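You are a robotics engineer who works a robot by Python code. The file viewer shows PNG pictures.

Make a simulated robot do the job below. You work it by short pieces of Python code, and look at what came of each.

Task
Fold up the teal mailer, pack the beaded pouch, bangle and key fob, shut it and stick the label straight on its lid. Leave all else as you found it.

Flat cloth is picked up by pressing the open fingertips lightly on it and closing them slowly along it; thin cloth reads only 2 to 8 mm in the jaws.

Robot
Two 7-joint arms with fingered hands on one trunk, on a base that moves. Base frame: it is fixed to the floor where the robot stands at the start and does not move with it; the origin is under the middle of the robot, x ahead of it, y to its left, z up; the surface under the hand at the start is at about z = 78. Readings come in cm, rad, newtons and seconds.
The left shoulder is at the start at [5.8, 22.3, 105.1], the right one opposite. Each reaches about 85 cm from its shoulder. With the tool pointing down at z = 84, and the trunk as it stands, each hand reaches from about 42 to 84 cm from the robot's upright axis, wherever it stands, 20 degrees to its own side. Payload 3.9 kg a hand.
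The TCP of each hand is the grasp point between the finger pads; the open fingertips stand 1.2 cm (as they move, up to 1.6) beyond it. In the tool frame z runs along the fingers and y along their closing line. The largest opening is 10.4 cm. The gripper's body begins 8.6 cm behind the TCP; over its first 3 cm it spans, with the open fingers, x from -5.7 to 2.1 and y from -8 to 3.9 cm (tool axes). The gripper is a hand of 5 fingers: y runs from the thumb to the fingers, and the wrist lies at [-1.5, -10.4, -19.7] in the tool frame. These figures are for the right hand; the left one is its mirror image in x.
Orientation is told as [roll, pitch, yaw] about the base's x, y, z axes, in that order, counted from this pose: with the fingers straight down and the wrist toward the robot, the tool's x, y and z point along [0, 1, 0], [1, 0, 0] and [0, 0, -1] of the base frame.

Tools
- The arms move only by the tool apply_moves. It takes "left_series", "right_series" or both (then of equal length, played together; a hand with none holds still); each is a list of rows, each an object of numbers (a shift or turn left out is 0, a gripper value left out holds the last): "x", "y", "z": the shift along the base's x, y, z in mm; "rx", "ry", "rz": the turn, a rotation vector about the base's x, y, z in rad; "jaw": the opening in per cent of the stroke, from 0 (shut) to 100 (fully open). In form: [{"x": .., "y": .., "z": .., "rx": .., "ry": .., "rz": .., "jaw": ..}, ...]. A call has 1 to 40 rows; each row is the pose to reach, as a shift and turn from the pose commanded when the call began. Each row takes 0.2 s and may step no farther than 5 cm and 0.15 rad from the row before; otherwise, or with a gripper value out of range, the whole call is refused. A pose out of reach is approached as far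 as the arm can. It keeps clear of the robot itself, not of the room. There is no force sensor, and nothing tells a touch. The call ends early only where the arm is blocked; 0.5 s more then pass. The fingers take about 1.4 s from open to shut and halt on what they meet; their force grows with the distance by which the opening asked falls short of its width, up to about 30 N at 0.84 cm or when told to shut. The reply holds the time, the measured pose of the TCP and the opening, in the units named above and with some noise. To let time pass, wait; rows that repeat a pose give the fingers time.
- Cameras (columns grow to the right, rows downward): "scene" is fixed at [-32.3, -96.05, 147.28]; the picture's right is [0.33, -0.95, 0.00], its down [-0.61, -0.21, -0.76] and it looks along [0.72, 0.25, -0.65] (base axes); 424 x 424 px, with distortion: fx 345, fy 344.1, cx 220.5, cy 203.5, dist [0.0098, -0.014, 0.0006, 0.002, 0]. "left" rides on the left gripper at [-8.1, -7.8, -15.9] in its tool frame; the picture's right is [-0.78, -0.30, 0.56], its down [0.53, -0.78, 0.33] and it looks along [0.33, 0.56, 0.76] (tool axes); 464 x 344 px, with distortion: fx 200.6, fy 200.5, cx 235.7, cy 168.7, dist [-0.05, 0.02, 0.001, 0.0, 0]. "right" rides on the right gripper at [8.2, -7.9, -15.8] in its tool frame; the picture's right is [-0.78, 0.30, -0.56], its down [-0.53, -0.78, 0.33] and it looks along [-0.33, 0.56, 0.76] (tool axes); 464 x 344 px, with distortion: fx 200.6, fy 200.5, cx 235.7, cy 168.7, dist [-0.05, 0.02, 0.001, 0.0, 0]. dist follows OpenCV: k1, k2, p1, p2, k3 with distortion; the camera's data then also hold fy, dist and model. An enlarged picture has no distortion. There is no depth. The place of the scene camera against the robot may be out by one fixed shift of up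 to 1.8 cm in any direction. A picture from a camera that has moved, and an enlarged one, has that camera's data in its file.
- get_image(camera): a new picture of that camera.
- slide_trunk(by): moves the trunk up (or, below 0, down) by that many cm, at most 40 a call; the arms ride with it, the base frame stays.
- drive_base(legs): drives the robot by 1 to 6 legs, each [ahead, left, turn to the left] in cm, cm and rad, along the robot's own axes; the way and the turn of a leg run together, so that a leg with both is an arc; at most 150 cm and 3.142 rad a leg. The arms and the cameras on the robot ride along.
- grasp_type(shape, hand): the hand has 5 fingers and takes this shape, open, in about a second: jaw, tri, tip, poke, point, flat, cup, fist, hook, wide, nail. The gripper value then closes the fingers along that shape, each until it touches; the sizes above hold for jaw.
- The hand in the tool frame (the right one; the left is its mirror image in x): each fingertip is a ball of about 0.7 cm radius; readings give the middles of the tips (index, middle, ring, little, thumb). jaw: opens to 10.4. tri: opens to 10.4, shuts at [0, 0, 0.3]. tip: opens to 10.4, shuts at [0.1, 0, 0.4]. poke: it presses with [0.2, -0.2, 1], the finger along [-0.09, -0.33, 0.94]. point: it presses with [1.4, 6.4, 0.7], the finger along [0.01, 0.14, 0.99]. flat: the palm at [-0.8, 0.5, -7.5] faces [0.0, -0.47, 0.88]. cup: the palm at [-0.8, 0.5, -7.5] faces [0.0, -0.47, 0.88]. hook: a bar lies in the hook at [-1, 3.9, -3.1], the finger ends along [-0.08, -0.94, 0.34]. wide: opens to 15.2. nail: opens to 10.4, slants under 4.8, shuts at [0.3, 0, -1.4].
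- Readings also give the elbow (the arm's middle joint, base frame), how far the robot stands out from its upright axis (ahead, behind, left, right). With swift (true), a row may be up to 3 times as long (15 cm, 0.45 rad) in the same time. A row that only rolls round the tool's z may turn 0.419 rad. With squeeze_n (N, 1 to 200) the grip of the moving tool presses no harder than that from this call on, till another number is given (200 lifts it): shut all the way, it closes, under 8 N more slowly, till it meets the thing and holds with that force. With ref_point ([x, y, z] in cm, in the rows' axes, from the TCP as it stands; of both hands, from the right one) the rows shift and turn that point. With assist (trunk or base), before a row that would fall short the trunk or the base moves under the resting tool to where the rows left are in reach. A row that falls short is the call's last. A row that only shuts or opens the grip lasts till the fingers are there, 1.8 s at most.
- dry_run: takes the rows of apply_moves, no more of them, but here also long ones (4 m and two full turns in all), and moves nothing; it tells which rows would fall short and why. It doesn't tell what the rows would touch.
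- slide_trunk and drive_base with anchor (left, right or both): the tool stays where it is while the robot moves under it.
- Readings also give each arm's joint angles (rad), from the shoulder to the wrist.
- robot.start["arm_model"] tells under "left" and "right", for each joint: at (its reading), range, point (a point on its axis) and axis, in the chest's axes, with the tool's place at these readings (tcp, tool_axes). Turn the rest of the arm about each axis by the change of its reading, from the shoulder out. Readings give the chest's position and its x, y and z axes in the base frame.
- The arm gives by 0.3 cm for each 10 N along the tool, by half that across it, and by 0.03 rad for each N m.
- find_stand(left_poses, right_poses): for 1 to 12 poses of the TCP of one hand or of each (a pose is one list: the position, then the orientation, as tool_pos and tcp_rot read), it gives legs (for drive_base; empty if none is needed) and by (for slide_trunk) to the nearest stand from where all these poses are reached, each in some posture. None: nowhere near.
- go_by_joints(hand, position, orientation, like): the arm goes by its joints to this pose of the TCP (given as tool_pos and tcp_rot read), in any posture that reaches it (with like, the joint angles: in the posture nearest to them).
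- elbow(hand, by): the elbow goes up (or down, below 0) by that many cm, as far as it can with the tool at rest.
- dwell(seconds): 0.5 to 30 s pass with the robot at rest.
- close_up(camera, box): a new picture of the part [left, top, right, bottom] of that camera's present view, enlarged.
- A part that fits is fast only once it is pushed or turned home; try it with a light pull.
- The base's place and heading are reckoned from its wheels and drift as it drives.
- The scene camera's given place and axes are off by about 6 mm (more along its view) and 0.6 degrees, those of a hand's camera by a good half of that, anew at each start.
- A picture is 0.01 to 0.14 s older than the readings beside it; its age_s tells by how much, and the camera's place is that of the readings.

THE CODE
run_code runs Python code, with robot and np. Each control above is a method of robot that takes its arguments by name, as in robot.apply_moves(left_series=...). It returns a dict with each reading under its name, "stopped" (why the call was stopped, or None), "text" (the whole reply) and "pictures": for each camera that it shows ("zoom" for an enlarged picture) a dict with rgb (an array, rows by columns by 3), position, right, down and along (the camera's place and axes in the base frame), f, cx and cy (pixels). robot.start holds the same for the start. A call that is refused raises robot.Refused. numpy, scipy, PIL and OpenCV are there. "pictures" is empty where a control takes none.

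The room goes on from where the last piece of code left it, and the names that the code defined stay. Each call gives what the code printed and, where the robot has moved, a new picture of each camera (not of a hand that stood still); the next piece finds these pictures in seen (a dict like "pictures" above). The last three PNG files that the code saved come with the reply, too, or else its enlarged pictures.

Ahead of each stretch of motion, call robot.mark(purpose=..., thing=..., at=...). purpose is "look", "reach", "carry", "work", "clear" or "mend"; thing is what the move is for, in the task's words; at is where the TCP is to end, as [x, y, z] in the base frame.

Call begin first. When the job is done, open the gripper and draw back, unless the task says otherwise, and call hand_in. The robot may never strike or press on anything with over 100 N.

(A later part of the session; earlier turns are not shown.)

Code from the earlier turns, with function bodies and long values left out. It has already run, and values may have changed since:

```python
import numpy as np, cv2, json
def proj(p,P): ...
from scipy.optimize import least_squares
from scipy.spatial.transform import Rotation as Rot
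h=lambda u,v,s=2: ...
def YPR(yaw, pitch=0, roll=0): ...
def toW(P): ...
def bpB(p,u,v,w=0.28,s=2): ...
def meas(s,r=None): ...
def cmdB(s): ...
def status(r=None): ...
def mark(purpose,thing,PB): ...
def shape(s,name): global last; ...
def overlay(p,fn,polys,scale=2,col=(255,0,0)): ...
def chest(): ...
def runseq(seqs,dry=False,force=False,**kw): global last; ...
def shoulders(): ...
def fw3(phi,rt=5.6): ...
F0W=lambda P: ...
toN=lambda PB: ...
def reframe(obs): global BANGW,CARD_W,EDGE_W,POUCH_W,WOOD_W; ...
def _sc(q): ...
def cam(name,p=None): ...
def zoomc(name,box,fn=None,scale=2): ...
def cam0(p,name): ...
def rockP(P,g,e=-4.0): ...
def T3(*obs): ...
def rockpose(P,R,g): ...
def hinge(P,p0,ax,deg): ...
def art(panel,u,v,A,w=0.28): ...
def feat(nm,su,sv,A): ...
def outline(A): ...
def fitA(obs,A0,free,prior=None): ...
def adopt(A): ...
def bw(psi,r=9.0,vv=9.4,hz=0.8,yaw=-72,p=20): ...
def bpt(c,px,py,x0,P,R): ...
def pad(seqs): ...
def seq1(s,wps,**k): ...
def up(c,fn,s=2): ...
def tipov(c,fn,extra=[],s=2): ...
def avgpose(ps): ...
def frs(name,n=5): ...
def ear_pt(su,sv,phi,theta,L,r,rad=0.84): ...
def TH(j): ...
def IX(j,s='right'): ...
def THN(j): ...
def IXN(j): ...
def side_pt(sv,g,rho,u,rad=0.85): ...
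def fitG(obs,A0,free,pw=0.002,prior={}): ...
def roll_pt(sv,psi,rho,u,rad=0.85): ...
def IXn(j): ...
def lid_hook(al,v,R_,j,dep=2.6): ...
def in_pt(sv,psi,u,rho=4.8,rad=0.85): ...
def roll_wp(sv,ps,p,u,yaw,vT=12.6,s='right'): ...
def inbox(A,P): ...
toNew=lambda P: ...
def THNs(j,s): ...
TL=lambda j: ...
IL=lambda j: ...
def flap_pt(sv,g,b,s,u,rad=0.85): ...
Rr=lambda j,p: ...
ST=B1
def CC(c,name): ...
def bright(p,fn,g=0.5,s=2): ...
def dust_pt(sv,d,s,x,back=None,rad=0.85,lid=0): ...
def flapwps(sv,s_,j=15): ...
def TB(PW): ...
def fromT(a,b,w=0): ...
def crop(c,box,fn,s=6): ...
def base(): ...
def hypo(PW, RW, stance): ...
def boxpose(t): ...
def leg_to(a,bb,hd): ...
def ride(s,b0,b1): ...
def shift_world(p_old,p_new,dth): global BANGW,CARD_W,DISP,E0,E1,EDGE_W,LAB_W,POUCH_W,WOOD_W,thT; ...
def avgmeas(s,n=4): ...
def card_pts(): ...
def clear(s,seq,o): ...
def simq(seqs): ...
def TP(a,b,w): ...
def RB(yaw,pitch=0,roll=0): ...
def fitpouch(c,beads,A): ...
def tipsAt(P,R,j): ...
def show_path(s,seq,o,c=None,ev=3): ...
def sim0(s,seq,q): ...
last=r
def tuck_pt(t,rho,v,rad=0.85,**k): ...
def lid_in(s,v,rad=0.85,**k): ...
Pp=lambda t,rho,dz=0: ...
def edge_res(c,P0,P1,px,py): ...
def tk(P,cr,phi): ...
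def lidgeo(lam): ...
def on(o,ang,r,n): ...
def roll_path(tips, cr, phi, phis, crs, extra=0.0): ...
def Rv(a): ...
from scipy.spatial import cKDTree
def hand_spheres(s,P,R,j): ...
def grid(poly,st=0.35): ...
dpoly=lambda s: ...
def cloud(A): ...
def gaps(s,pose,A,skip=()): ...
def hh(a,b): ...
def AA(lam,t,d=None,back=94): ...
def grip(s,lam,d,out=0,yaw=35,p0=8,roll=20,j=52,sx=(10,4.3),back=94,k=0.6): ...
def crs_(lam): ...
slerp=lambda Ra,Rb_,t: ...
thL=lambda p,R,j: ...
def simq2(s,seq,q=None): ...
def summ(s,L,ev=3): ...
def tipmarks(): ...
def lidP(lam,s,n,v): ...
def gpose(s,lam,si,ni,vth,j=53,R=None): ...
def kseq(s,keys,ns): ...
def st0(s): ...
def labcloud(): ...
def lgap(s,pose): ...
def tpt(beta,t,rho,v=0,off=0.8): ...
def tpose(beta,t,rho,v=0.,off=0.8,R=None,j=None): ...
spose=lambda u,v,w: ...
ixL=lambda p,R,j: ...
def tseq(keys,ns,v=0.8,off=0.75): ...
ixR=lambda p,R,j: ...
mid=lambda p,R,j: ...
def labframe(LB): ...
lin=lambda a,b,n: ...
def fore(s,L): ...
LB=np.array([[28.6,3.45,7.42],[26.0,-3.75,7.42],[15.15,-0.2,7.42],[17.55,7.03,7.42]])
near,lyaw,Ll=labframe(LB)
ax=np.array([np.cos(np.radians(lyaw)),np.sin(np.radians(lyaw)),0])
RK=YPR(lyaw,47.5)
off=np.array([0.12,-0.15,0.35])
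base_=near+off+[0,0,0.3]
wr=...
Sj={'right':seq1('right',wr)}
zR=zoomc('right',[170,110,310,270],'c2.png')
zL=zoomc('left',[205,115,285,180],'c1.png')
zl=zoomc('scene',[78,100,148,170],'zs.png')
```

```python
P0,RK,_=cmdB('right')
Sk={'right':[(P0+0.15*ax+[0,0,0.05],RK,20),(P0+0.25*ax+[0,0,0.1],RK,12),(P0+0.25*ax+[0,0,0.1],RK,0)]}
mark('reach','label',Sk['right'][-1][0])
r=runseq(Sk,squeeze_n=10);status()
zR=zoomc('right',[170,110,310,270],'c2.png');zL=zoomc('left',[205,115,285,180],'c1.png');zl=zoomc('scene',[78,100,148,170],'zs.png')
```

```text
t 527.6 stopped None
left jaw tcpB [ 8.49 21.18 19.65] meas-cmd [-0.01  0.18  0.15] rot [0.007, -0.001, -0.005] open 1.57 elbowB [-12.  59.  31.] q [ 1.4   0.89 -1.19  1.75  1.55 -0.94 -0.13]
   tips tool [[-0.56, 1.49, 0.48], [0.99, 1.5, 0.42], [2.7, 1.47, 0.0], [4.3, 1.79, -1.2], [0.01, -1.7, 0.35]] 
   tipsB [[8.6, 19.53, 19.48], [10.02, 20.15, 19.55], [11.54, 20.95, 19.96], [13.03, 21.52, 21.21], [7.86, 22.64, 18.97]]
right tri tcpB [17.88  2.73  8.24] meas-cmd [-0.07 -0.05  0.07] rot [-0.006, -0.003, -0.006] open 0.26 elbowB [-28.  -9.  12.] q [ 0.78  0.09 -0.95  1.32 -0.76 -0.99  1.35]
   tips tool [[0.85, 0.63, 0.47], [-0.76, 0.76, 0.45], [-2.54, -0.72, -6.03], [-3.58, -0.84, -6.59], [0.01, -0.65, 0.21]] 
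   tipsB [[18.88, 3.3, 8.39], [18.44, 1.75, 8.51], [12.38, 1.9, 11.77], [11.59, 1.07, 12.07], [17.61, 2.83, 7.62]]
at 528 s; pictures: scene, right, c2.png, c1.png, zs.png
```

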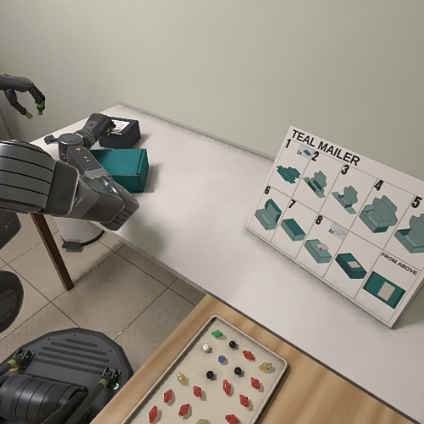

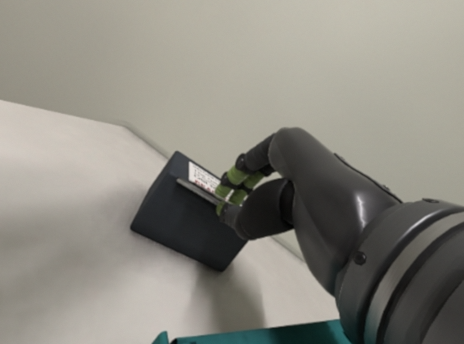

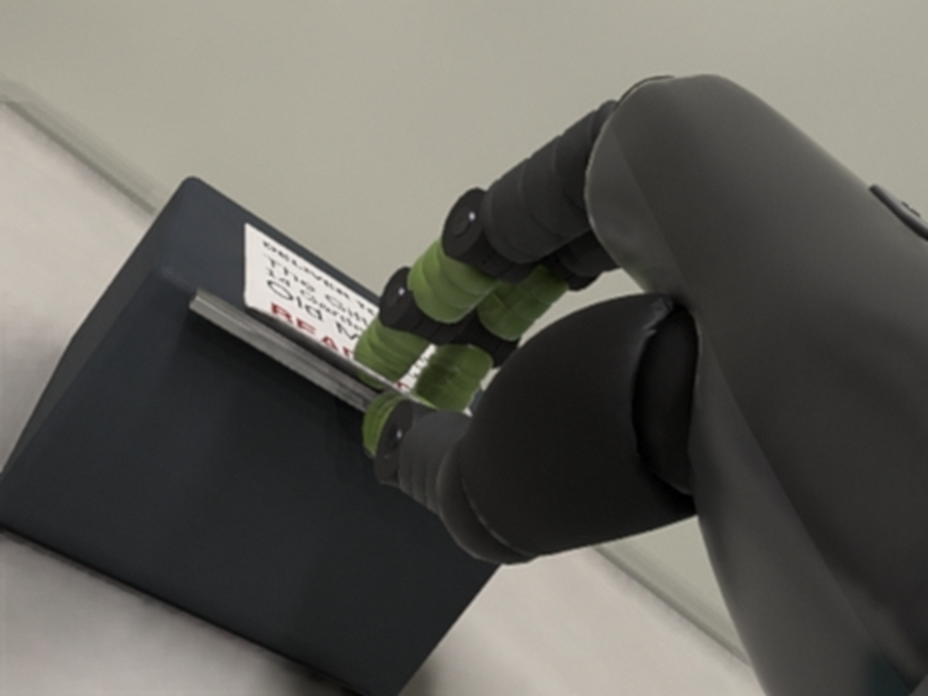

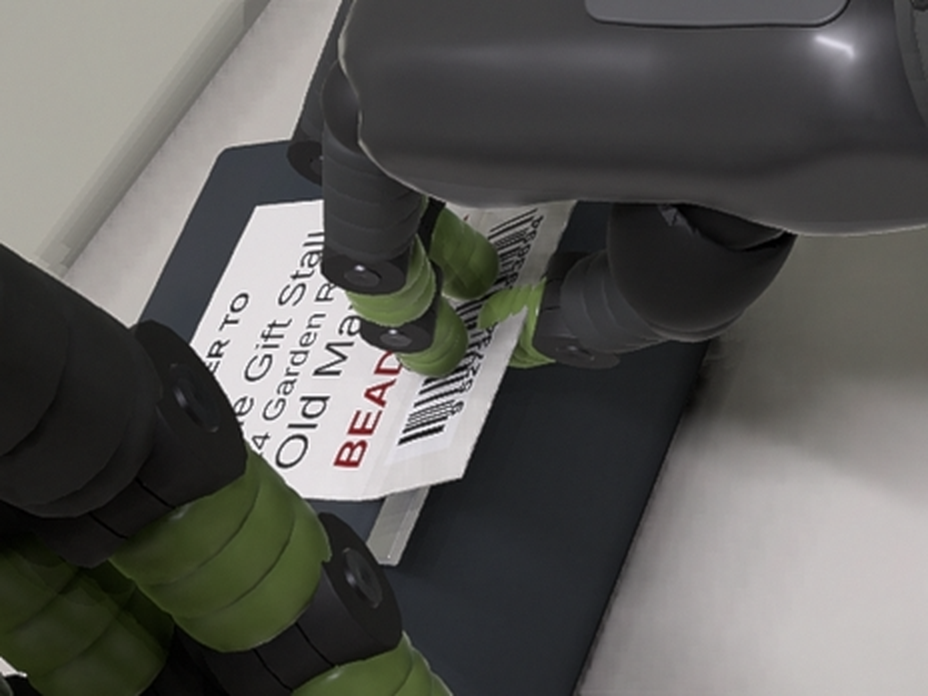

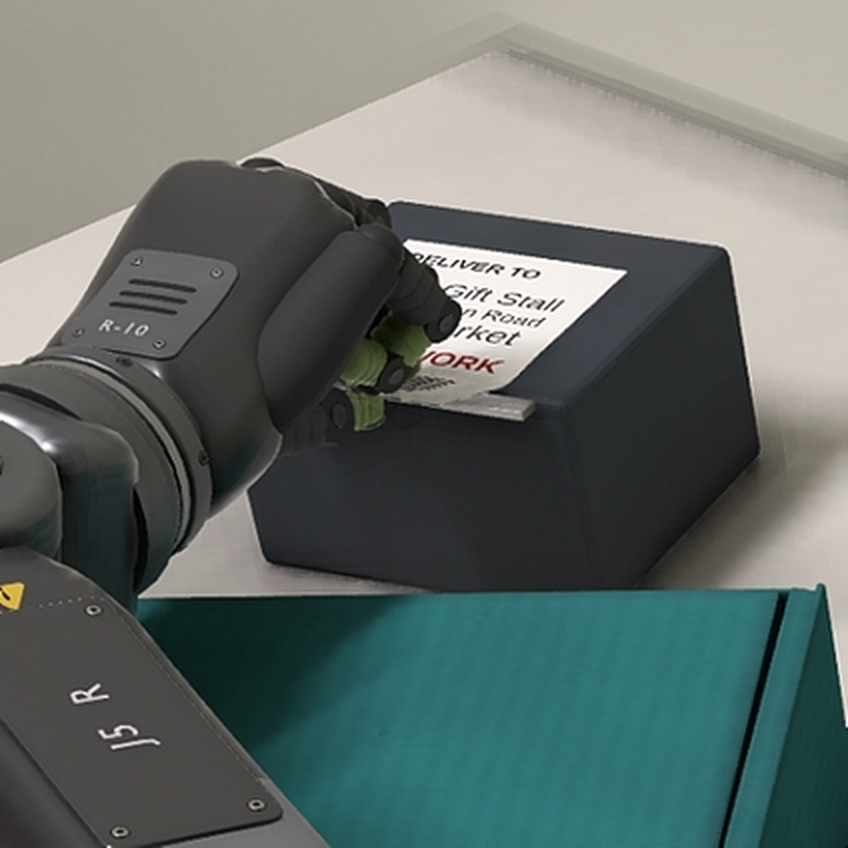

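```python
P0,RK,_=cmdB('right')
pk=lambda h_:(P0+(0.33*h_)*ax+[0,0,h_],RK,0)
Sl={'right':[pk(h_) for h_ in (0.3,0.8,1.5,2.3,3.1,3.8)]}
mark('carry','label',[-3.9,-3.3,9.5])
r=runseq(Sl);status()
zR=zoomc('right',[150,130,290,290],'c2.png');zL=zoomc('left',[195,105,285,180],'c1.png');zl=zoomc('scene',[78,95,148,165],'zs.png')
```

```text
t 529.3 stopped None
left jaw tcpB [ 8.49 21.18 19.63] meas-cmd [-0.01  0.18  0.13] rot [0.007, -0.001, -0.005] open 1.57 elbowB [-12.  59.  31.] q [ 1.4   0.89 -1.19  1.75  1.55 -0.94 -0.13]
   tips tool [[-0.56, 1.49, 0.48], [0.99, 1.5, 0.42], [2.7, 1.47, 0.0], [4.3, 1.79, -1.2], [0.01, -1.7, 0.35]] 
   tipsB [[8.6, 19.53, 19.46], [10.02, 20.15, 19.53], [11.54, 20.95, 19.94], [13.03, 21.52, 21.19], [7.86, 22.64, 18.95]]
right tri tcpB [19.15  2.51 11.67] meas-cmd [ 0.02  0.11 -0.3 ] rot [-0.004, 0.001, -0.002] open 0.29 elbowB [-26.  -9.  13.] q [ 0.85  0.09 -0.93  1.34 -0.67 -1.01  1.27]
   tips tool [[0.82, 0.28, 0.32], [-0.72, 0.38, 0.27], [-2.52, -0.46, -6.61], [-3.73, -0.52, -7.03], [-0.05, -0.76, 0.16]] 
   tipsB [[19.81, 3.16, 11.66], [19.36, 1.68, 11.78], [13.45, 1.75, 15.81], [12.74, 0.71, 16.06], [18.76, 2.58, 11.01]]
at 529 s; pictures: scene, right, c2.png, c1.png, zs.png
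```

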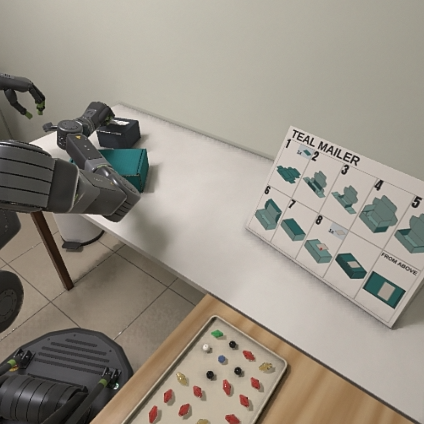

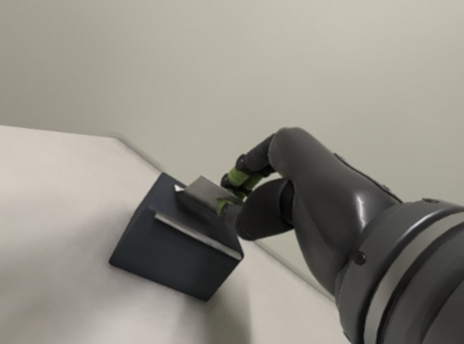

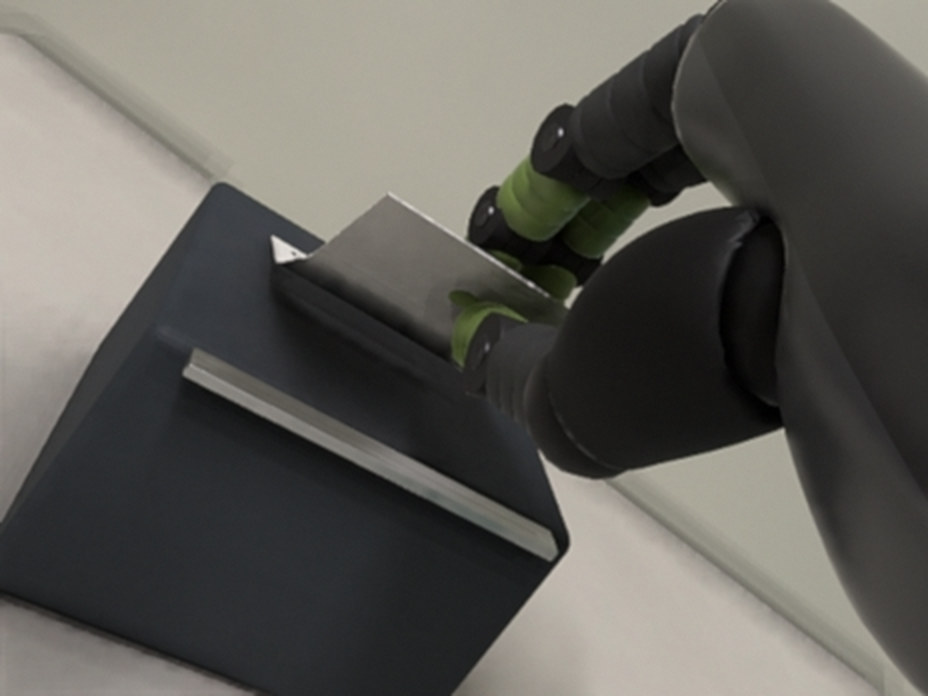

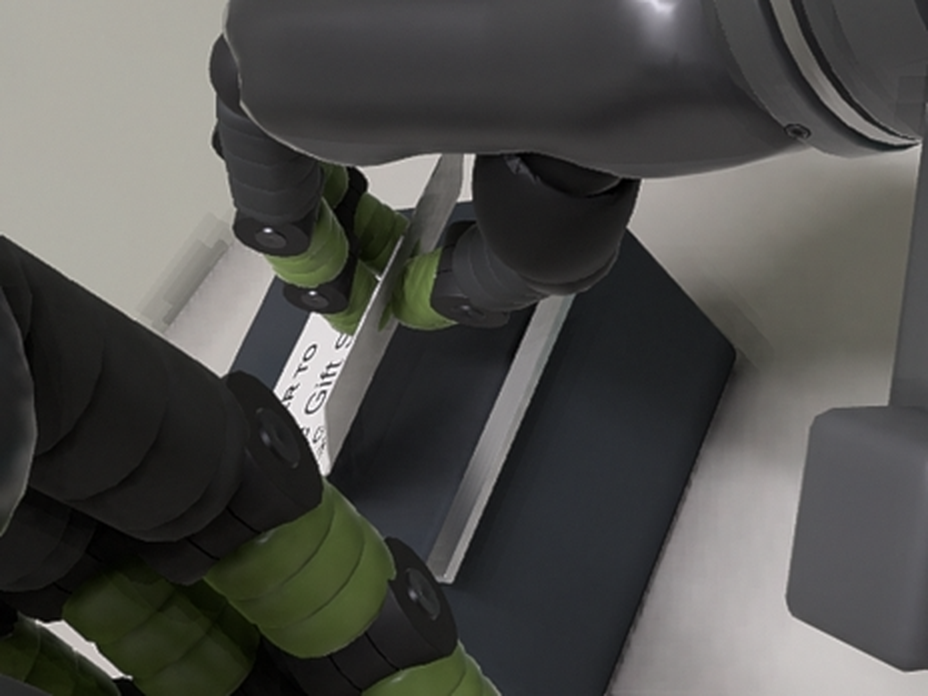

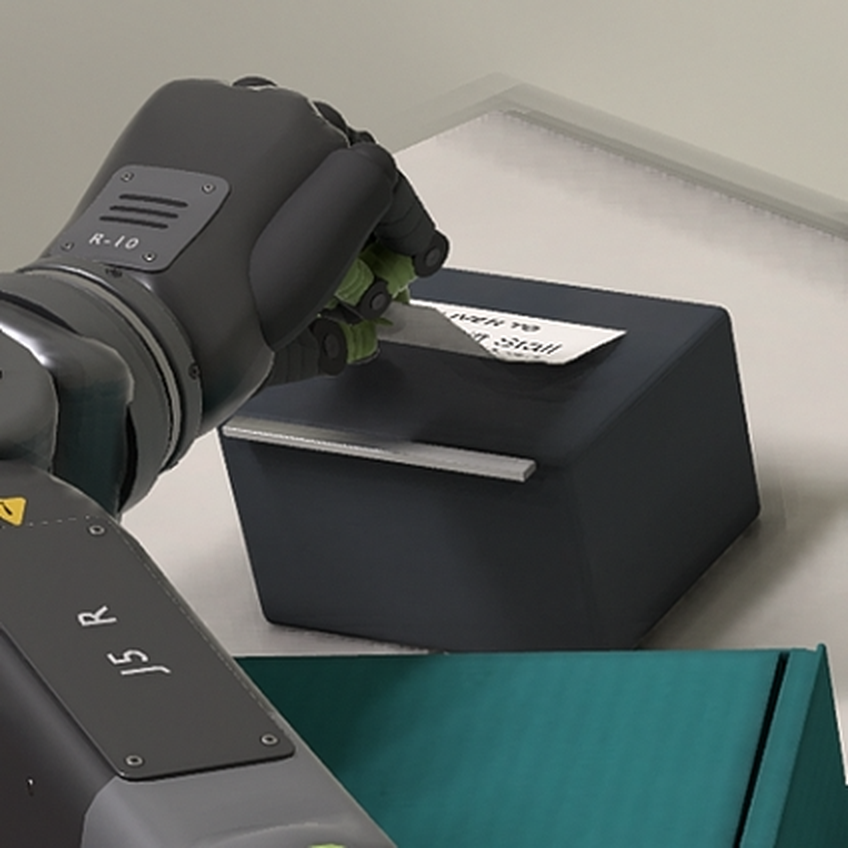

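```python
P1,_,_=cmdB('right')
Sm={'right':[(P1+a*ax+[0,0,h_],RK,0) for a,h_ in((0.15,0.5),(0.45,1.3),(0.8,2.2),(1.1,3.1),(1.4,4.0),(1.6,4.9),(1.7,5.8),(1.7,6.5))]}
r=runseq(Sm);status()
zR=zoomc('right',[120,130,290,320],'c2.png');zL=zoomc('left',[175,85,295,185],'c1.png');zl=zoomc('scene',[70,75,150,155],'zs.png')
```

```text
t 531.2 stopped None
left jaw tcpB [ 8.5  21.15 19.63] meas-cmd [-0.    0.15  0.13] rot [0.007, -0.001, -0.005] open 1.57 elbowB [-12.  59.  31.] q [ 1.4   0.89 -1.19  1.75  1.54 -0.94 -0.13]
   tips tool [[-0.56, 1.49, 0.48], [0.99, 1.5, 0.42], [2.7, 1.47, 0.0], [4.3, 1.79, -1.2], [0.01, -1.7, 0.35]] 
   tipsB [[8.61, 19.5, 19.46], [10.03, 20.13, 19.53], [11.55, 20.92, 19.94], [13.04, 21.5, 21.19], [7.87, 22.62, 18.95]]
right tri tcpB [20.74  1.92 18.3 ] meas-cmd [-0.02  0.05 -0.17] rot [-0.005, 0.002, -0.004] open 0.29 elbowB [-24. -10.  16.] q [ 0.95  0.07 -0.87  1.37 -0.54 -1.05  1.12]
   tips tool [[0.82, 0.28, 0.32], [-0.72, 0.38, 0.27], [-2.52, -0.46, -6.61], [-3.73, -0.52, -7.03], [-0.05, -0.76, 0.16]] 
   tipsB [[21.4, 2.57, 18.29], [20.94, 1.1, 18.41], [15.03, 1.17, 22.44], [14.32, 0.13, 22.69], [20.34, 1.99, 17.64]]
at 531 s; pictures: scene, right, c2.png, c1.png, zs.png
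```

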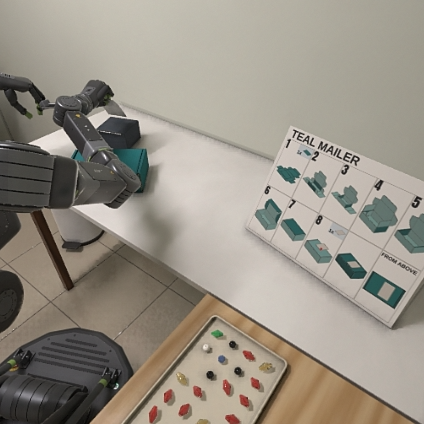

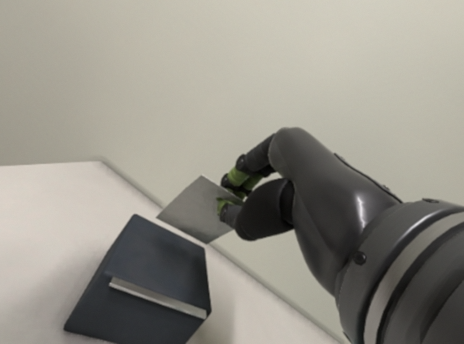

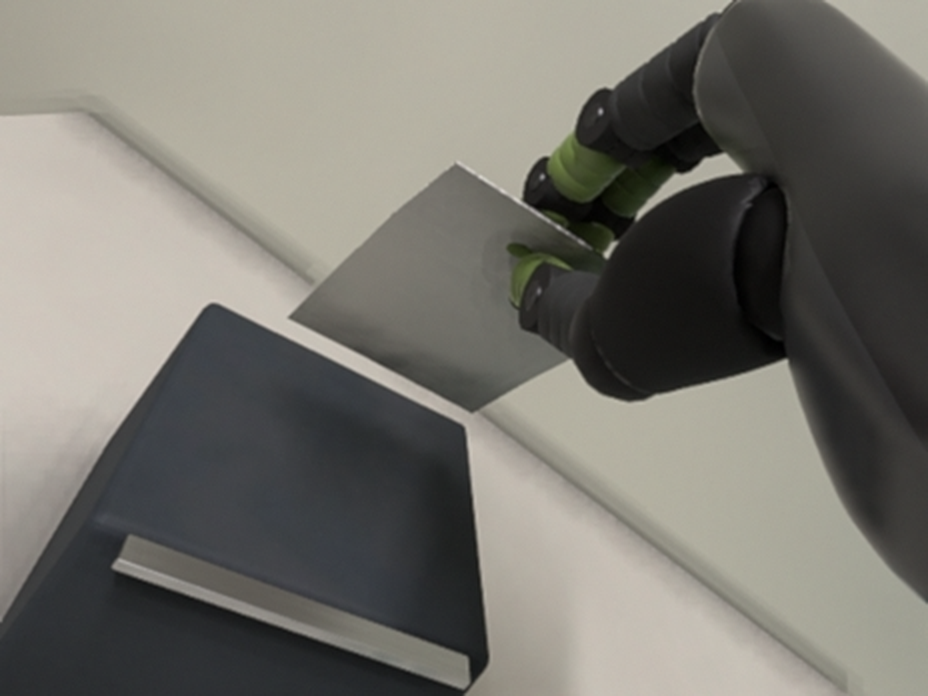

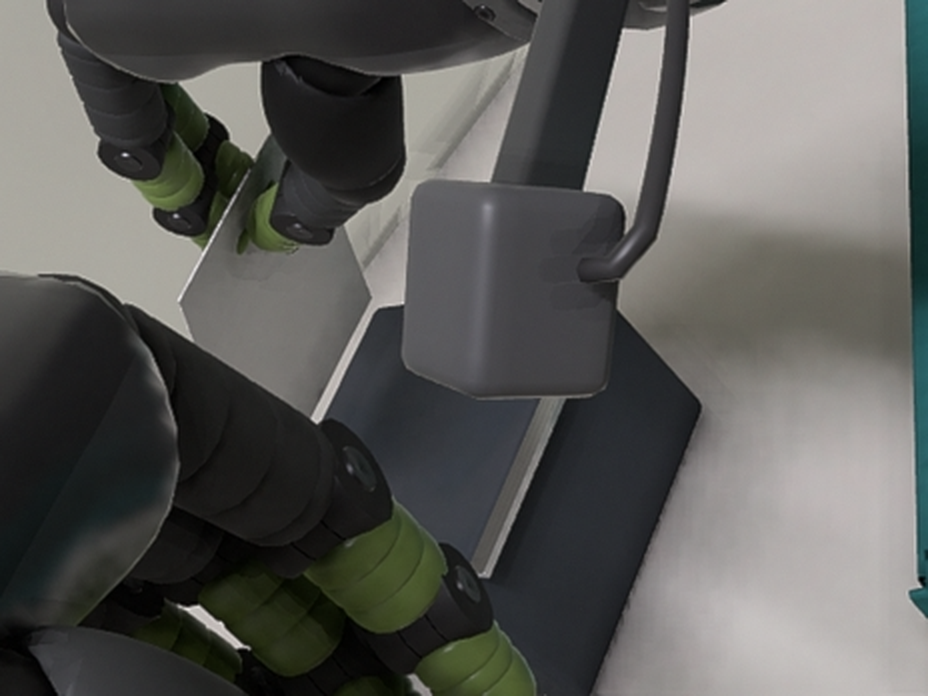

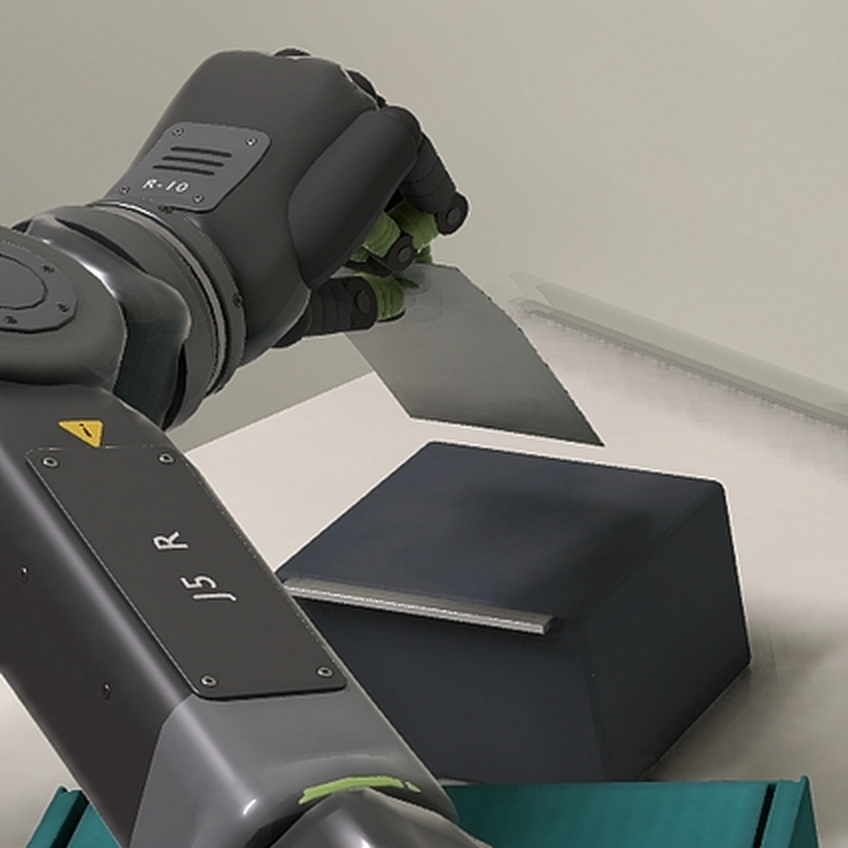

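```python
NL=T3((zR,457,162),(zL,180,301));FL=T3((zR,288,318),(zl,412,417));FR=T3((zR,473,413),(zl,604,446),(zL,371,298))
print(NL,FL,FR,T3((zR,473,413),(zl,604,446)),T3((zl,604,446),(zL,371,298)))
Pm,Rm_=meas('right',last);tool=lambda PB:(Rm_.T@(toW(np.array(PB))-Pm)).round(2)
print('tool',tool(NL[0]),tool(FL[0]),tool(FR[0]))
e=FL[0]-FR[0];print('far edge',e,np.linalg.norm(e),np.degrees(np.arctan2(-e[0],e[1])),'side',FL[0]-NL[0],np.linalg.norm(FL[0]-NL[0]))
zb=zoomc('scene',[60,135,165,205],'zs.png');cL=frs('left');overlay(cL,'c1.png',outline(ST)[:4])
```

```text
(array([19.89,  6.88, 19.75]), [0.08, 0.08]) (array([27.88,  3.85,  9.95]), [0.06, 0.06]) (array([24.9 , -3.32, 10.13]), [0.19, 0.1, 0.22]) (array([25.15, -3.29, 10.08]), [0.03, 0.03]) (array([24.71, -3.37, 10.21]), [0.11, 0.11])
tool [ 4.44 -0.51 -2.73] [ 4.11 -1.97 10.19] [-3.63 -2.26  9.66]
far edge [ 2.98  7.17 -0.18] 7.766704577875999 -22.568778968352483 side [ 7.99 -3.03 -9.8 ] 13.002345942175204
left pos sd [0. 0. 0.] ang sd [0. 0. 0.]
at 531 s; pictures: zs.png, c1.png
```

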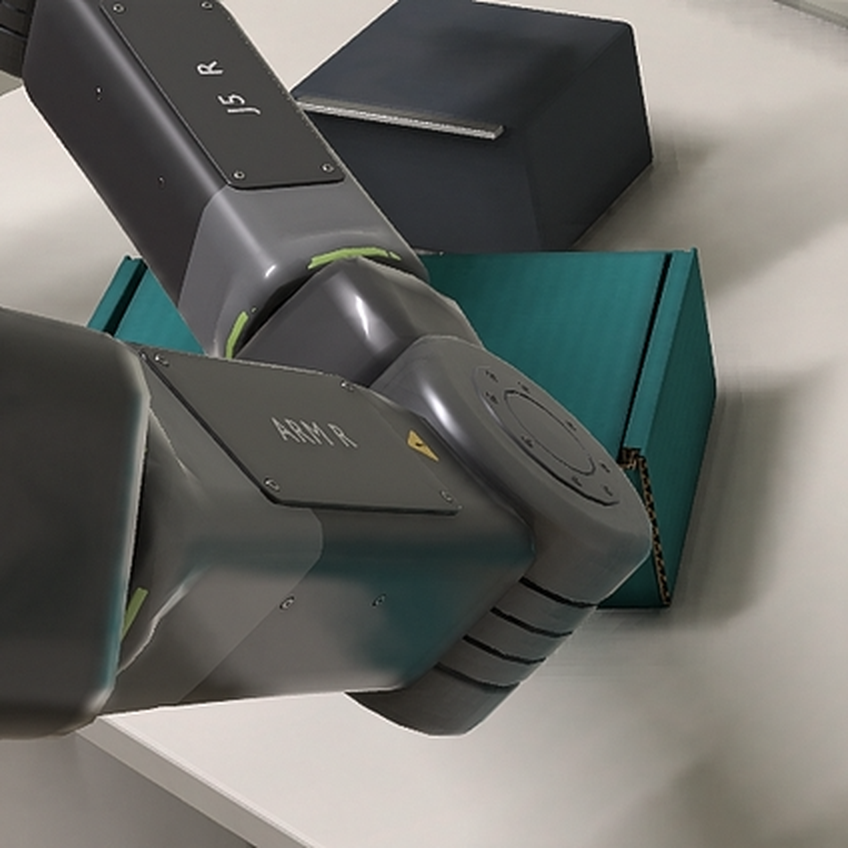

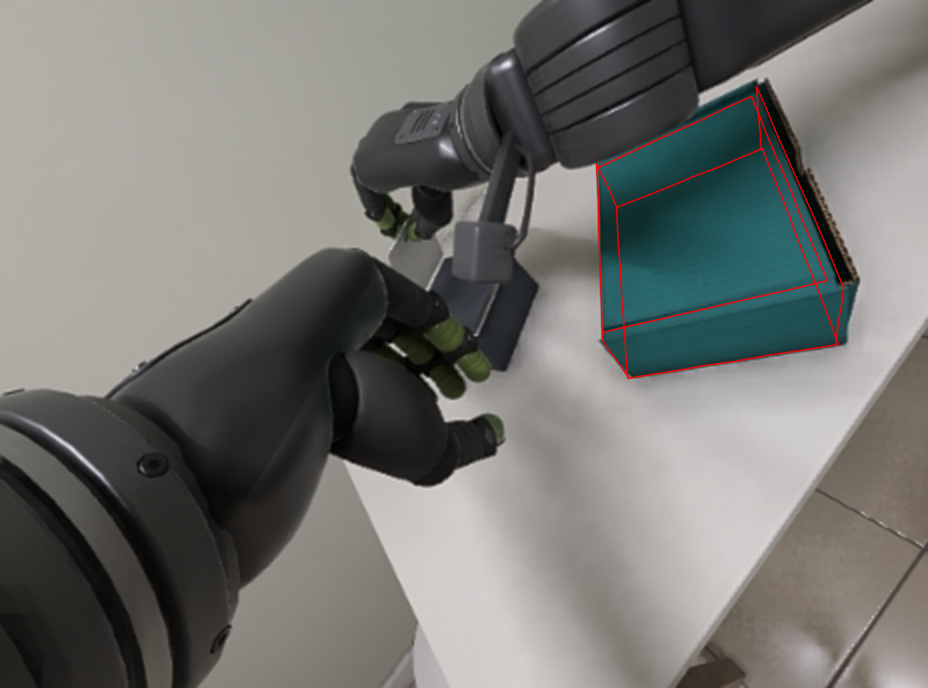

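```python
zB=zoomc('left',[285,30,445,200],'c1.png');zB2=zoomc('left',[285,120,445,200],'c2.png')
print(zB['rgb'].shape)
```

```text
(348, 464, 3)
at 531 s; pictures: c1.png, c2.png
```

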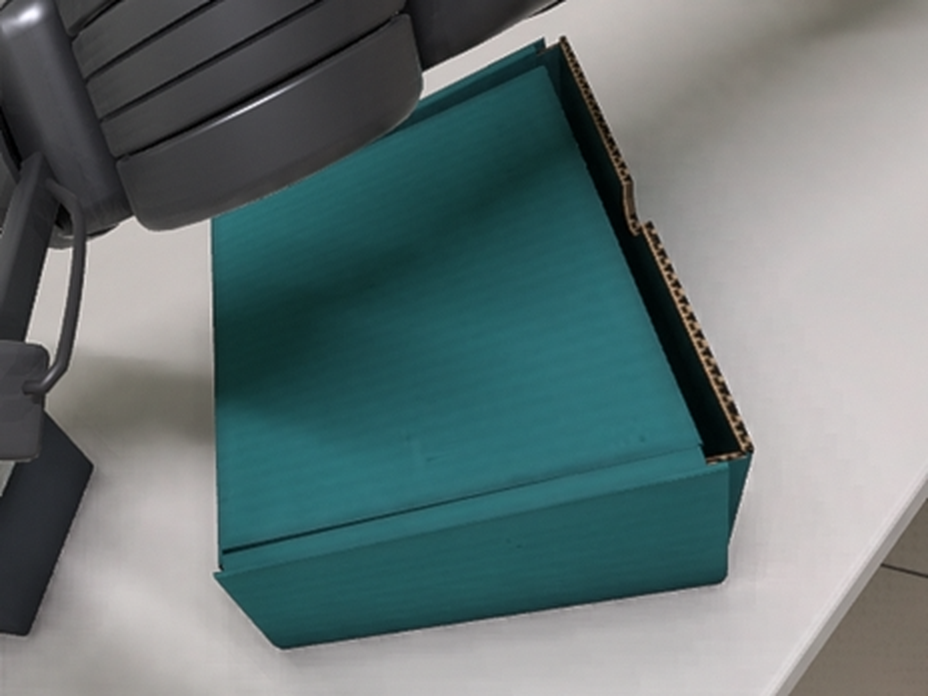

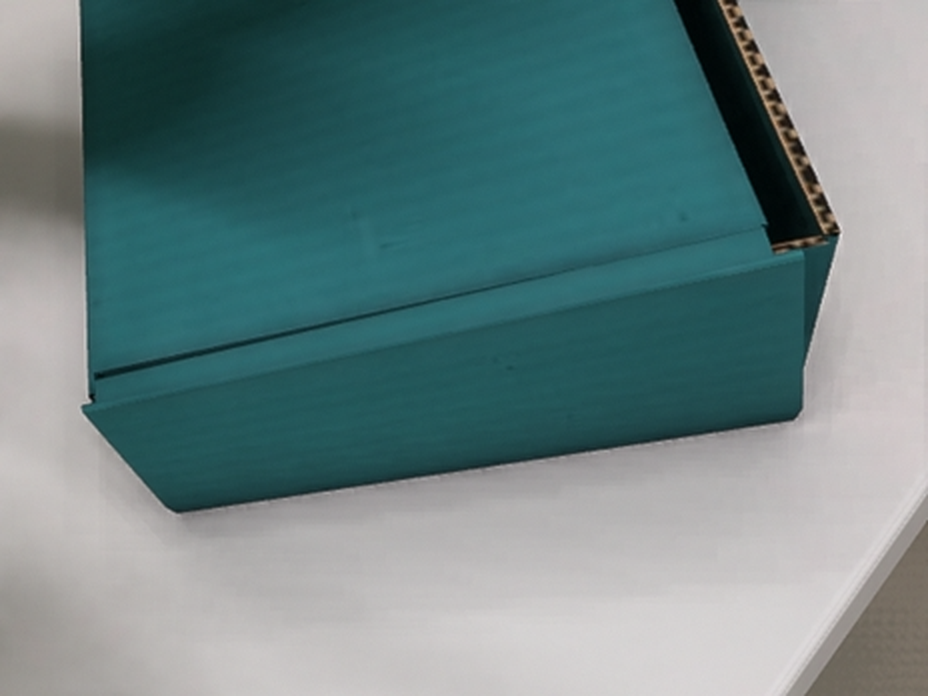

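```python
obs=[(zB,'base',7.48,11.74,0.1,280,649),(zB,'base',-7.48,11.74,0.1,725,581),(zB,'base',7.48,11.74,7.15,214,573),(zB,'base',-7.48,11.74,7.15,729,463),(zB,'base',-7.48,-11.74,7.15,544,39),
(zB,'front',-14.41,11.22,0.14,750,452),(zB,'front',-14.41,-11.22,0.14,563,38),
(zb,'base',7.48,-11.74,7.15,696,249),(zb,'base',7.48,11.74,7.15,124,256),(zb,'base',-7.48,-11.74,0.1,670,606),(zb,'base',7.48,-11.74,0.1,717,398),(zb,'base',-7.48,-11.74,7.15,646,460),(zb,'front',-14.41,-11.22,0.14,637,468)]
A=fitG(obs,ST,['x','y','yaw','front'])
for c,px,py in((zB,702,445),(zB,545,66),(zB,222,549),(zb,668,254),(zb,621,452)): print(bpB(c,px,py,7.1).round(2))
print(T3((zB,545,66),(zb,621,452)))
```

```text
{'x': -0.45, 'y': -0.33, 'yaw': -0.19, 'front': 84.66} res [0.1  0.09 0.18 0.14 0.12 0.12 0.06 0.29 0.42 0.33 0.13 0.18 0.28]
[-7.62 10.44  7.1 ]
[ -7.76 -10.25   7.1 ]
[ 6.8  10.08  7.1 ]
[  7.28 -10.82   7.1 ]
[ -7.01 -10.84   7.1 ]
(array([ -7.59, -10.75,   7.12]), [0.36, 0.36])
at 531 s; pictures: none, as the robot has not moved
```

```python
adopt(A);ST.update(A)
FLb=T3((zR,288,318),(zl,412,417))[0];FRb=T3((zR,473,413),(zl,604,446))[0]
Pm,Rm_=meas('right',last);tFL=Rm_.T@(toW(FLb)-Pm);tFR=Rm_.T@(toW(FRb)-Pm);tFC=(tFL+tFR)/2;et=(tFL-tFR)/np.linalg.norm(tFL-tFR)
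et=et*0.7+np.array([1,0,0])*0.3;et/=np.linalg.norm(et);print(tFL.round(2),tFR.round(2),et.round(3))
def square(R,et):
    a=R@et;b=np.array([0,1.,0]);c=np.cross(a,b);return Rot.from_rotvec(c/np.linalg.norm(c)*np.arcsin(np.linalg.norm(c))).as_matrix()@R
RH=square(YPR(0,60),et)
pH=(np.array([5.7,-3.3,8.9])-RH@tFC+[0.05,-0.1,0.25],RH,0);print(pH[0],RH@tFC)
P0,RK,_=cmdB('right')
Sn={'right':seq1('right',[(P0+[-4,0,-0.2],slerp(RK,RH,.2),0,2.0),(pH[0]+[5,1.2,1.3],slerp(RK,RH,.85),0,2.6),(*pH,1.6)])}
for p in Sn['right']: print(p[0].round(1),(p[0]+p[1]@tFL).round(1),(p[0]+p[1]@tFR).round(1),hh(cmdB('left'),p)[0])
L=simq2('right',Sn['right']+[(np.array([-3.5,-3.3,9.7]),RH,0)]);summ('right',L,3);print(fore('right',L));runseq(Sn,dry=True)
```

```text
[ 4.11 -1.97 10.19] [-3.52 -2.14  9.86] [1.   0.02 0.03]
[-1.89 -3.96 15.94] [ 7.64  0.56 -6.79]
[20.3  2.3 18.4] [27.5  4.4 10.2] [24.9 -2.8 10.2] 1.9
[18.5  2.3 18.3] [25.8  4.6 10.2] [23.4 -2.7 10.3] 4.2
[16.5  2.2 18.2] [23.9  4.8 10.3] [21.8 -2.6 10.3] 6.7
[14.3  1.8 18.1] [21.7  4.6 10.3] [19.9 -2.8 10.3] 9.6
[11.9  0.9 18. ] [19.4  4.  10.3] [17.8 -3.5 10.3] 12.8
[ 9.4 -0.1 17.8] [17.   3.2 10.3] [15.7 -4.4 10.3] 15.9
[ 7.  -1.2 17.6] [14.6  2.3 10.3] [13.6 -5.3 10.3] 17.8
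[ 4.8 -2.2 17.4] [12.5  1.6 10.3] [11.7 -6.  10.2] 19.3
[ 3.  -2.8 17.2] [10.6  1.2 10.2] [10.2 -6.4 10.2] 20.4
[ 1.4 -3.2 16.9] [ 9.1  0.9 10. ] [ 8.7 -6.7 10. ] 21.4
[-0.1 -3.6 16.6] [7.6 0.6 9.7] [ 7.4 -7.   9.7] 22.3
[-1.3 -3.9 16.2] [6.4 0.5 9.3] [ 6.2 -7.2  9.3] 23.1
[-1.9 -4.  15.9] [5.8 0.4 9.1] [ 5.7 -7.2  9.2] 23.5
right max dq [0.18 0.09 0.04 0.11 0.33 0.1  0.2 ] q2max 0.79 err 0.0
   0 [ 0.9  0.1 -0.9  1.4 -0.5 -1.   1.1] elbow T [-40.   2.] 15
   3 [ 0.8  0.3 -0.9  1.7 -0.5 -1.   1.1] elbow T [-47.   1.] 12
   6 [ 0.6  0.5 -0.9  2.  -0.6 -0.9  1.2] elbow T [-56.  -1.] 11
   9 [ 0.4  0.7 -0.8  2.2 -0.7 -0.8  1.3] elbow T [-64.  -3.] 12
   12 [ 0.3  0.8 -0.7  2.2 -0.8 -0.7  1.4] elbow T [-67.  -6.] 13
   13 [ 0.1  0.7 -0.7  2.1 -1.1 -0.6  1.6] elbow T [-67. -10.] 10
[(13.1, 15.2), (13.0, 14.1), (13.1, 13.2), (13.3, 12.4), (13.8, 11.8), (14.3, 11.4), (14.7, 11.4), (15.4, 11.7), (16.1, 12.2), (16.9, 12.6), (17.7, 13.1), (18.4, 13.6), (18.7, 13.9), (18.0, 10.6)]
DRY 13 every row is in reach
at 531 s; pictures: scene
```

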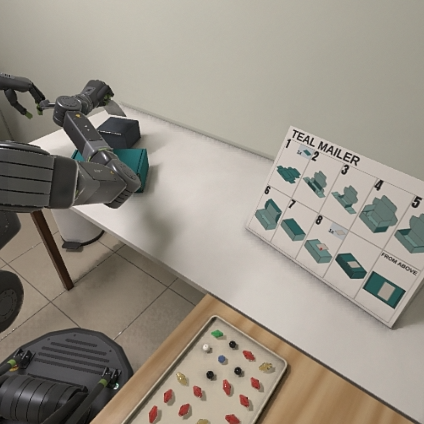

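```python
mark('carry','label',[-3.5,-3.3,9.7])
r=runseq(Sn);status()
zR=zoomc('right',[100,130,300,330],'c2.png');zB=zoomc('left',[285,30,445,200],'c1.png');zb=zoomc('scene',[60,120,165,205],'zs.png')
```

```text
t 534.9 stopped None
left jaw tcpB [ 8.88 21.35 19.67] meas-cmd [-0.   -0.02  0.17] rot [0.007, -0.003, -0.004] open 1.57 elbowB [-12.  59.  31.] q [ 1.4   0.89 -1.19  1.74  1.55 -0.94 -0.13]
   tips tool [[-0.56, 1.49, 0.48], [0.99, 1.5, 0.42], [2.7, 1.47, 0.0], [4.3, 1.79, -1.2], [0.01, -1.7, 0.35]] 
   tipsB [[9.0, 19.7, 19.5], [10.41, 20.33, 19.57], [11.93, 21.13, 19.99], [13.41, 21.71, 21.24], [8.24, 22.81, 18.99]]
right tri tcpB [-1.83 -3.64 15.65] meas-cmd [ 0.06  0.32 -0.29] rot [-0.004, 0.001, -0.004] open 0.2 elbowB [-47. -26.  12.] q [ 0.33  0.78 -0.78  2.23 -0.81 -0.73  1.44]
   tips tool [[0.87, 0.48, 0.26], [-0.72, 0.38, 0.27], [-2.54, -0.39, -6.53], [-3.73, -0.52, -7.03], [-0.05, -0.76, 0.16]] 
   tipsB [[-1.39, -2.75, 15.94], [-1.39, -4.34, 15.85], [-7.6, -6.34, 18.6], [-8.06, -7.54, 18.74], [-2.07, -3.7, 14.92]]
at 535 s; pictures: scene, right, c2.png, c1.png, zs.png
```

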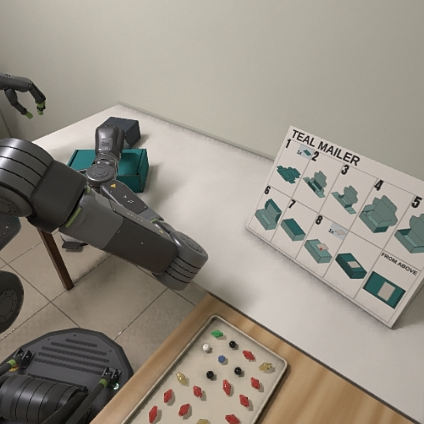

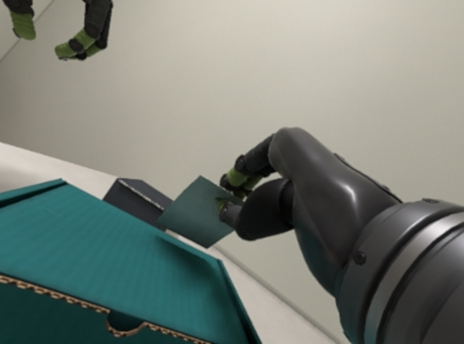

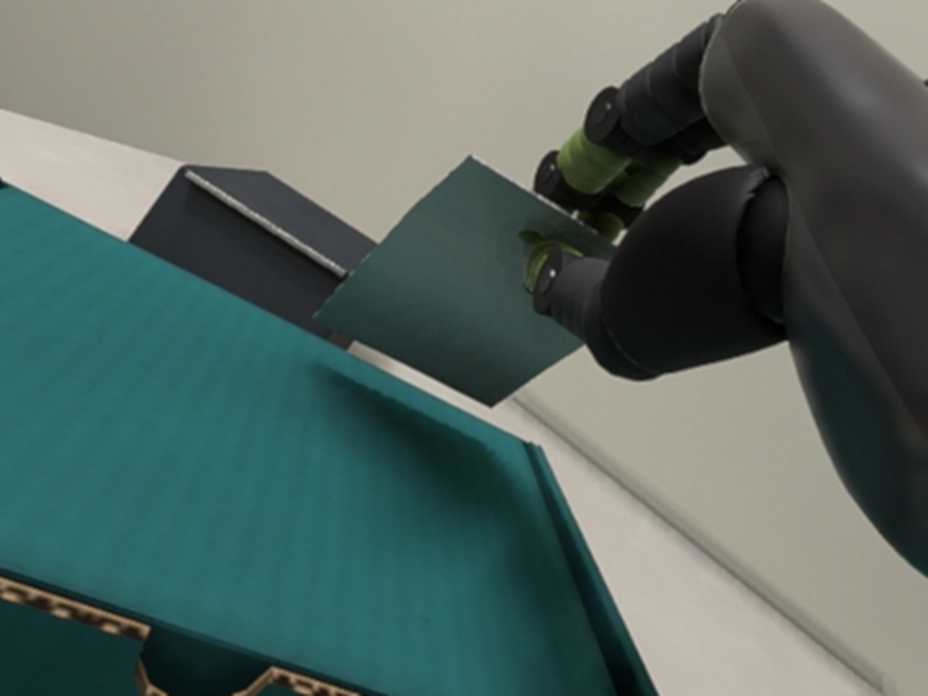

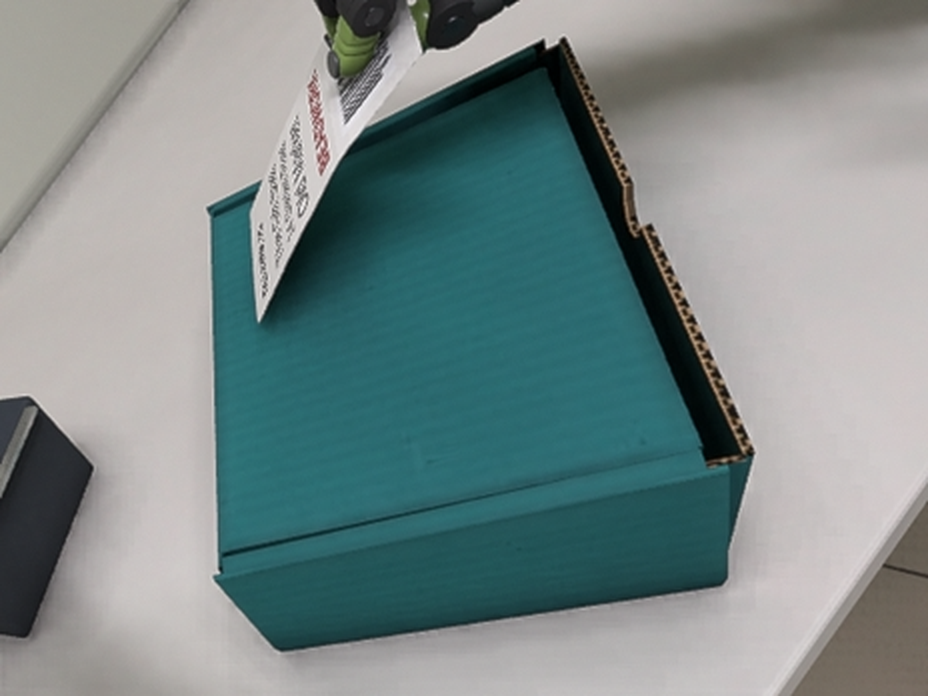

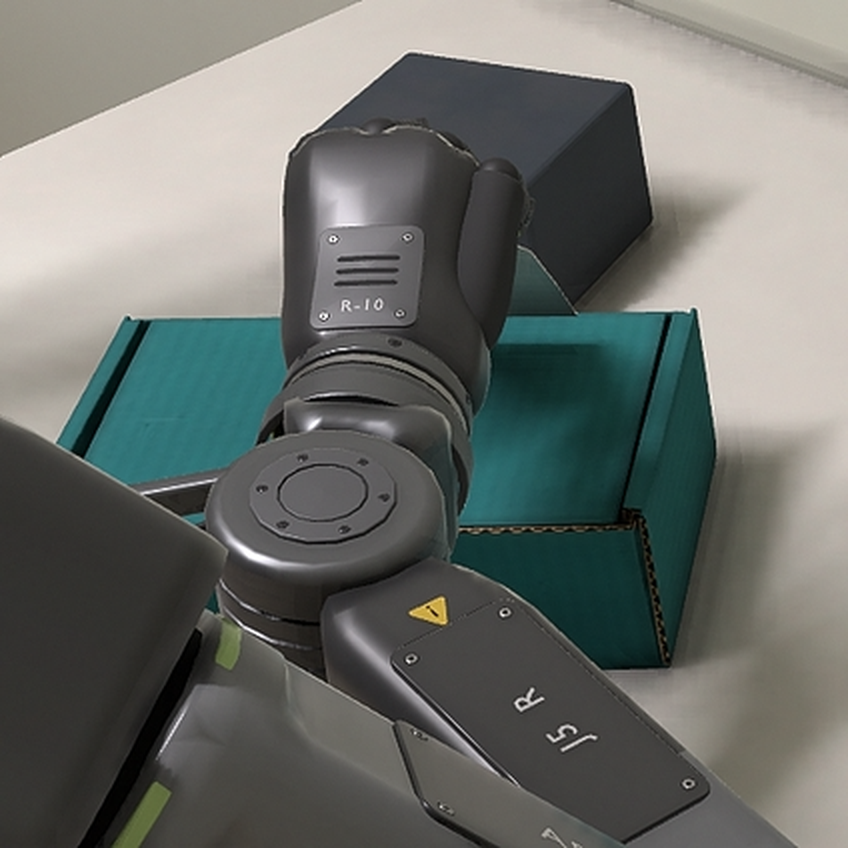

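```python
def recal(c,pts,wt=0.35,wr=25):
    def mk(x):
        q=dict(c);Rr=Rot.from_rotvec(x[3:]).as_matrix();q['position']=np.array(c['position'])+x[:3]
        for k in('right','down','along'): q[k]=Rr@np.array(c[k])
        return q
    def f(x):
        q=mk(x);o=[]
        for P,px,py in pts:
            W=toW(np.array(P,float));o+=list((proj(q,W)[0]-h(px,py))/q['f']*np.dot(W-q['position'],q['along']))
        return np.array(o+list(x[:3]*wt)+list(x[3:]*wr*wt))
    s_=least_squares(f,np.zeros(6));print('recal',s_.x.round(3),np.abs(s_.fun[:-6]).max().round(2));return mk(s_.x)
TW=7.15
qB=recal(zB,[((7.48,11.74,TW),214,575),((-7.48,11.74,TW),729,466),((7.48,11.74,.1),280,651),((-7.48,11.74,.1),725,583),((-7.48,-11.74,TW),544,39),((7.48,-11.74,TW),206,208)])
qb=recal(zb,[((7.48,-11.74,TW),696,310),((7.48,11.74,TW),126,317),((-7.48,-11.74,.1),670,666),((7.48,-11.74,.1),717,458),((-7.48,-11.74,TW),646,520)])
cR=frs('right')
qR=recal(zR,[((7.48,-11.74,TW),541,445)])
print('FL',T3((qB,259,323),(qR,312,318)),'FR',T3((qB,250,213),(qR,492,408),(qb,578,314)),T3((qB,250,213),(qR,492,408)),'NL',T3((qB,423,57),(qR,470,155)))
for c,px,py in((qB,702,447),(qB,545,67),(qB,222,551),(qb,668,314),(qb,621,512)): print(bpB(c,px,py,7.05).round(2))
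```

```text
recal [ 0.04  0.17 -0.1  -0.   -0.   -0.  ] 0.1
recal [-0.23 -0.35  0.09 -0.01 -0.    0.01] 0.21
right pos sd [0. 0. 0.] ang sd [0. 0. 0.]
recal [-0.04 -0.12 -0.09 -0.    0.01 -0.01] 0.02
FL (array([4.79, 0.07, 8.46]), [0.08, 0.08]) FR (array([ 4.82, -7.52,  8.56]), [0.07, 0.1, 0.1]) (array([ 4.86, -7.62,  8.47]), [0.04, 0.04]) NL (array([-3.28,  0.16, 16.32]), [0.12, 0.12])
[-7.17 10.82  7.05]
[-7.24 -9.89  7.05]
[ 7.22 10.52  7.05]
[  7.5  -10.5    7.05]
[ -6.83 -10.67   7.05]
at 535 s; pictures: none, as the robot has not moved
```

```python
P0,RH,_=cmdB('right')
Pc=P0+[0.9,0.45,-1.3]
offs=[P0+[0.45,0.25,-0.3],P0+[0.85,0.45,-0.8],Pc]+[Pc+[a,0,b] for a,b in((-0.4,-0.55),(-0.95,-1.4),(-1.5,-2.4),(-1.95,-3.4),(-2.28,-4.3),(-2.42,-4.75))]
So={'right':[(p,RH,0) for p in offs]};print(offs[-1],gaps('right',(offs[-1]-[0,0,0.3],RH,0),ST))
r=runseq(So);status()
zR=zoomc('right',[100,130,300,330],'c2.png');zB=zoomc('left',[285,30,445,200],'c1.png');zb=zoomc('scene',[60,120,165,205],'zs.png')
```

```text
[-3.41 -3.51  9.89] {'lid': (0.6, 'T2'), 'tuck': (0.7, 'T2'), 'front': (0.6, 'T3')}
t 537.0 stopped None
left jaw tcpB [ 8.86 21.34 19.68] meas-cmd [-0.02 -0.02  0.18] rot [0.007, -0.003, -0.004] open 1.57 elbowB [-12.  60.  31.] q [ 1.4   0.89 -1.19  1.74  1.55 -0.94 -0.13]
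   tips tool [[-0.56, 1.49, 0.48], [0.99, 1.5, 0.42], [2.7, 1.47, 0.0], [4.3, 1.79, -1.2], [0.01, -1.7, 0.35]] 
   tipsB [[8.98, 19.7, 19.51], [10.39, 20.33, 19.58], [11.91, 21.12, 20.0], [13.39, 21.71, 21.25], [8.22, 22.81, 19.0]]
right tri tcpB [-3.39 -3.4   9.74] meas-cmd [ 0.02  0.11 -0.15] rot [-0.003, 0.0, -0.003] open 0.2 elbowB [-50. -24.  10.] q [ 0.17  0.73 -0.76  2.12 -1.12 -0.65  1.64]
   tips tool [[0.87, 0.48, 0.26], [-0.72, 0.38, 0.27], [-2.54, -0.39, -6.53], [-3.73, -0.52, -7.03], [-0.05, -0.76, 0.16]] 
   tipsB [[-2.95, -2.51, 10.03], [-2.94, -4.1, 9.94], [-9.16, -6.11, 12.68], [-9.62, -7.32, 12.82], [-3.63, -3.46, 9.01]]
at 537 s; pictures: scene, right, c2.png, c1.png, zs.png
```

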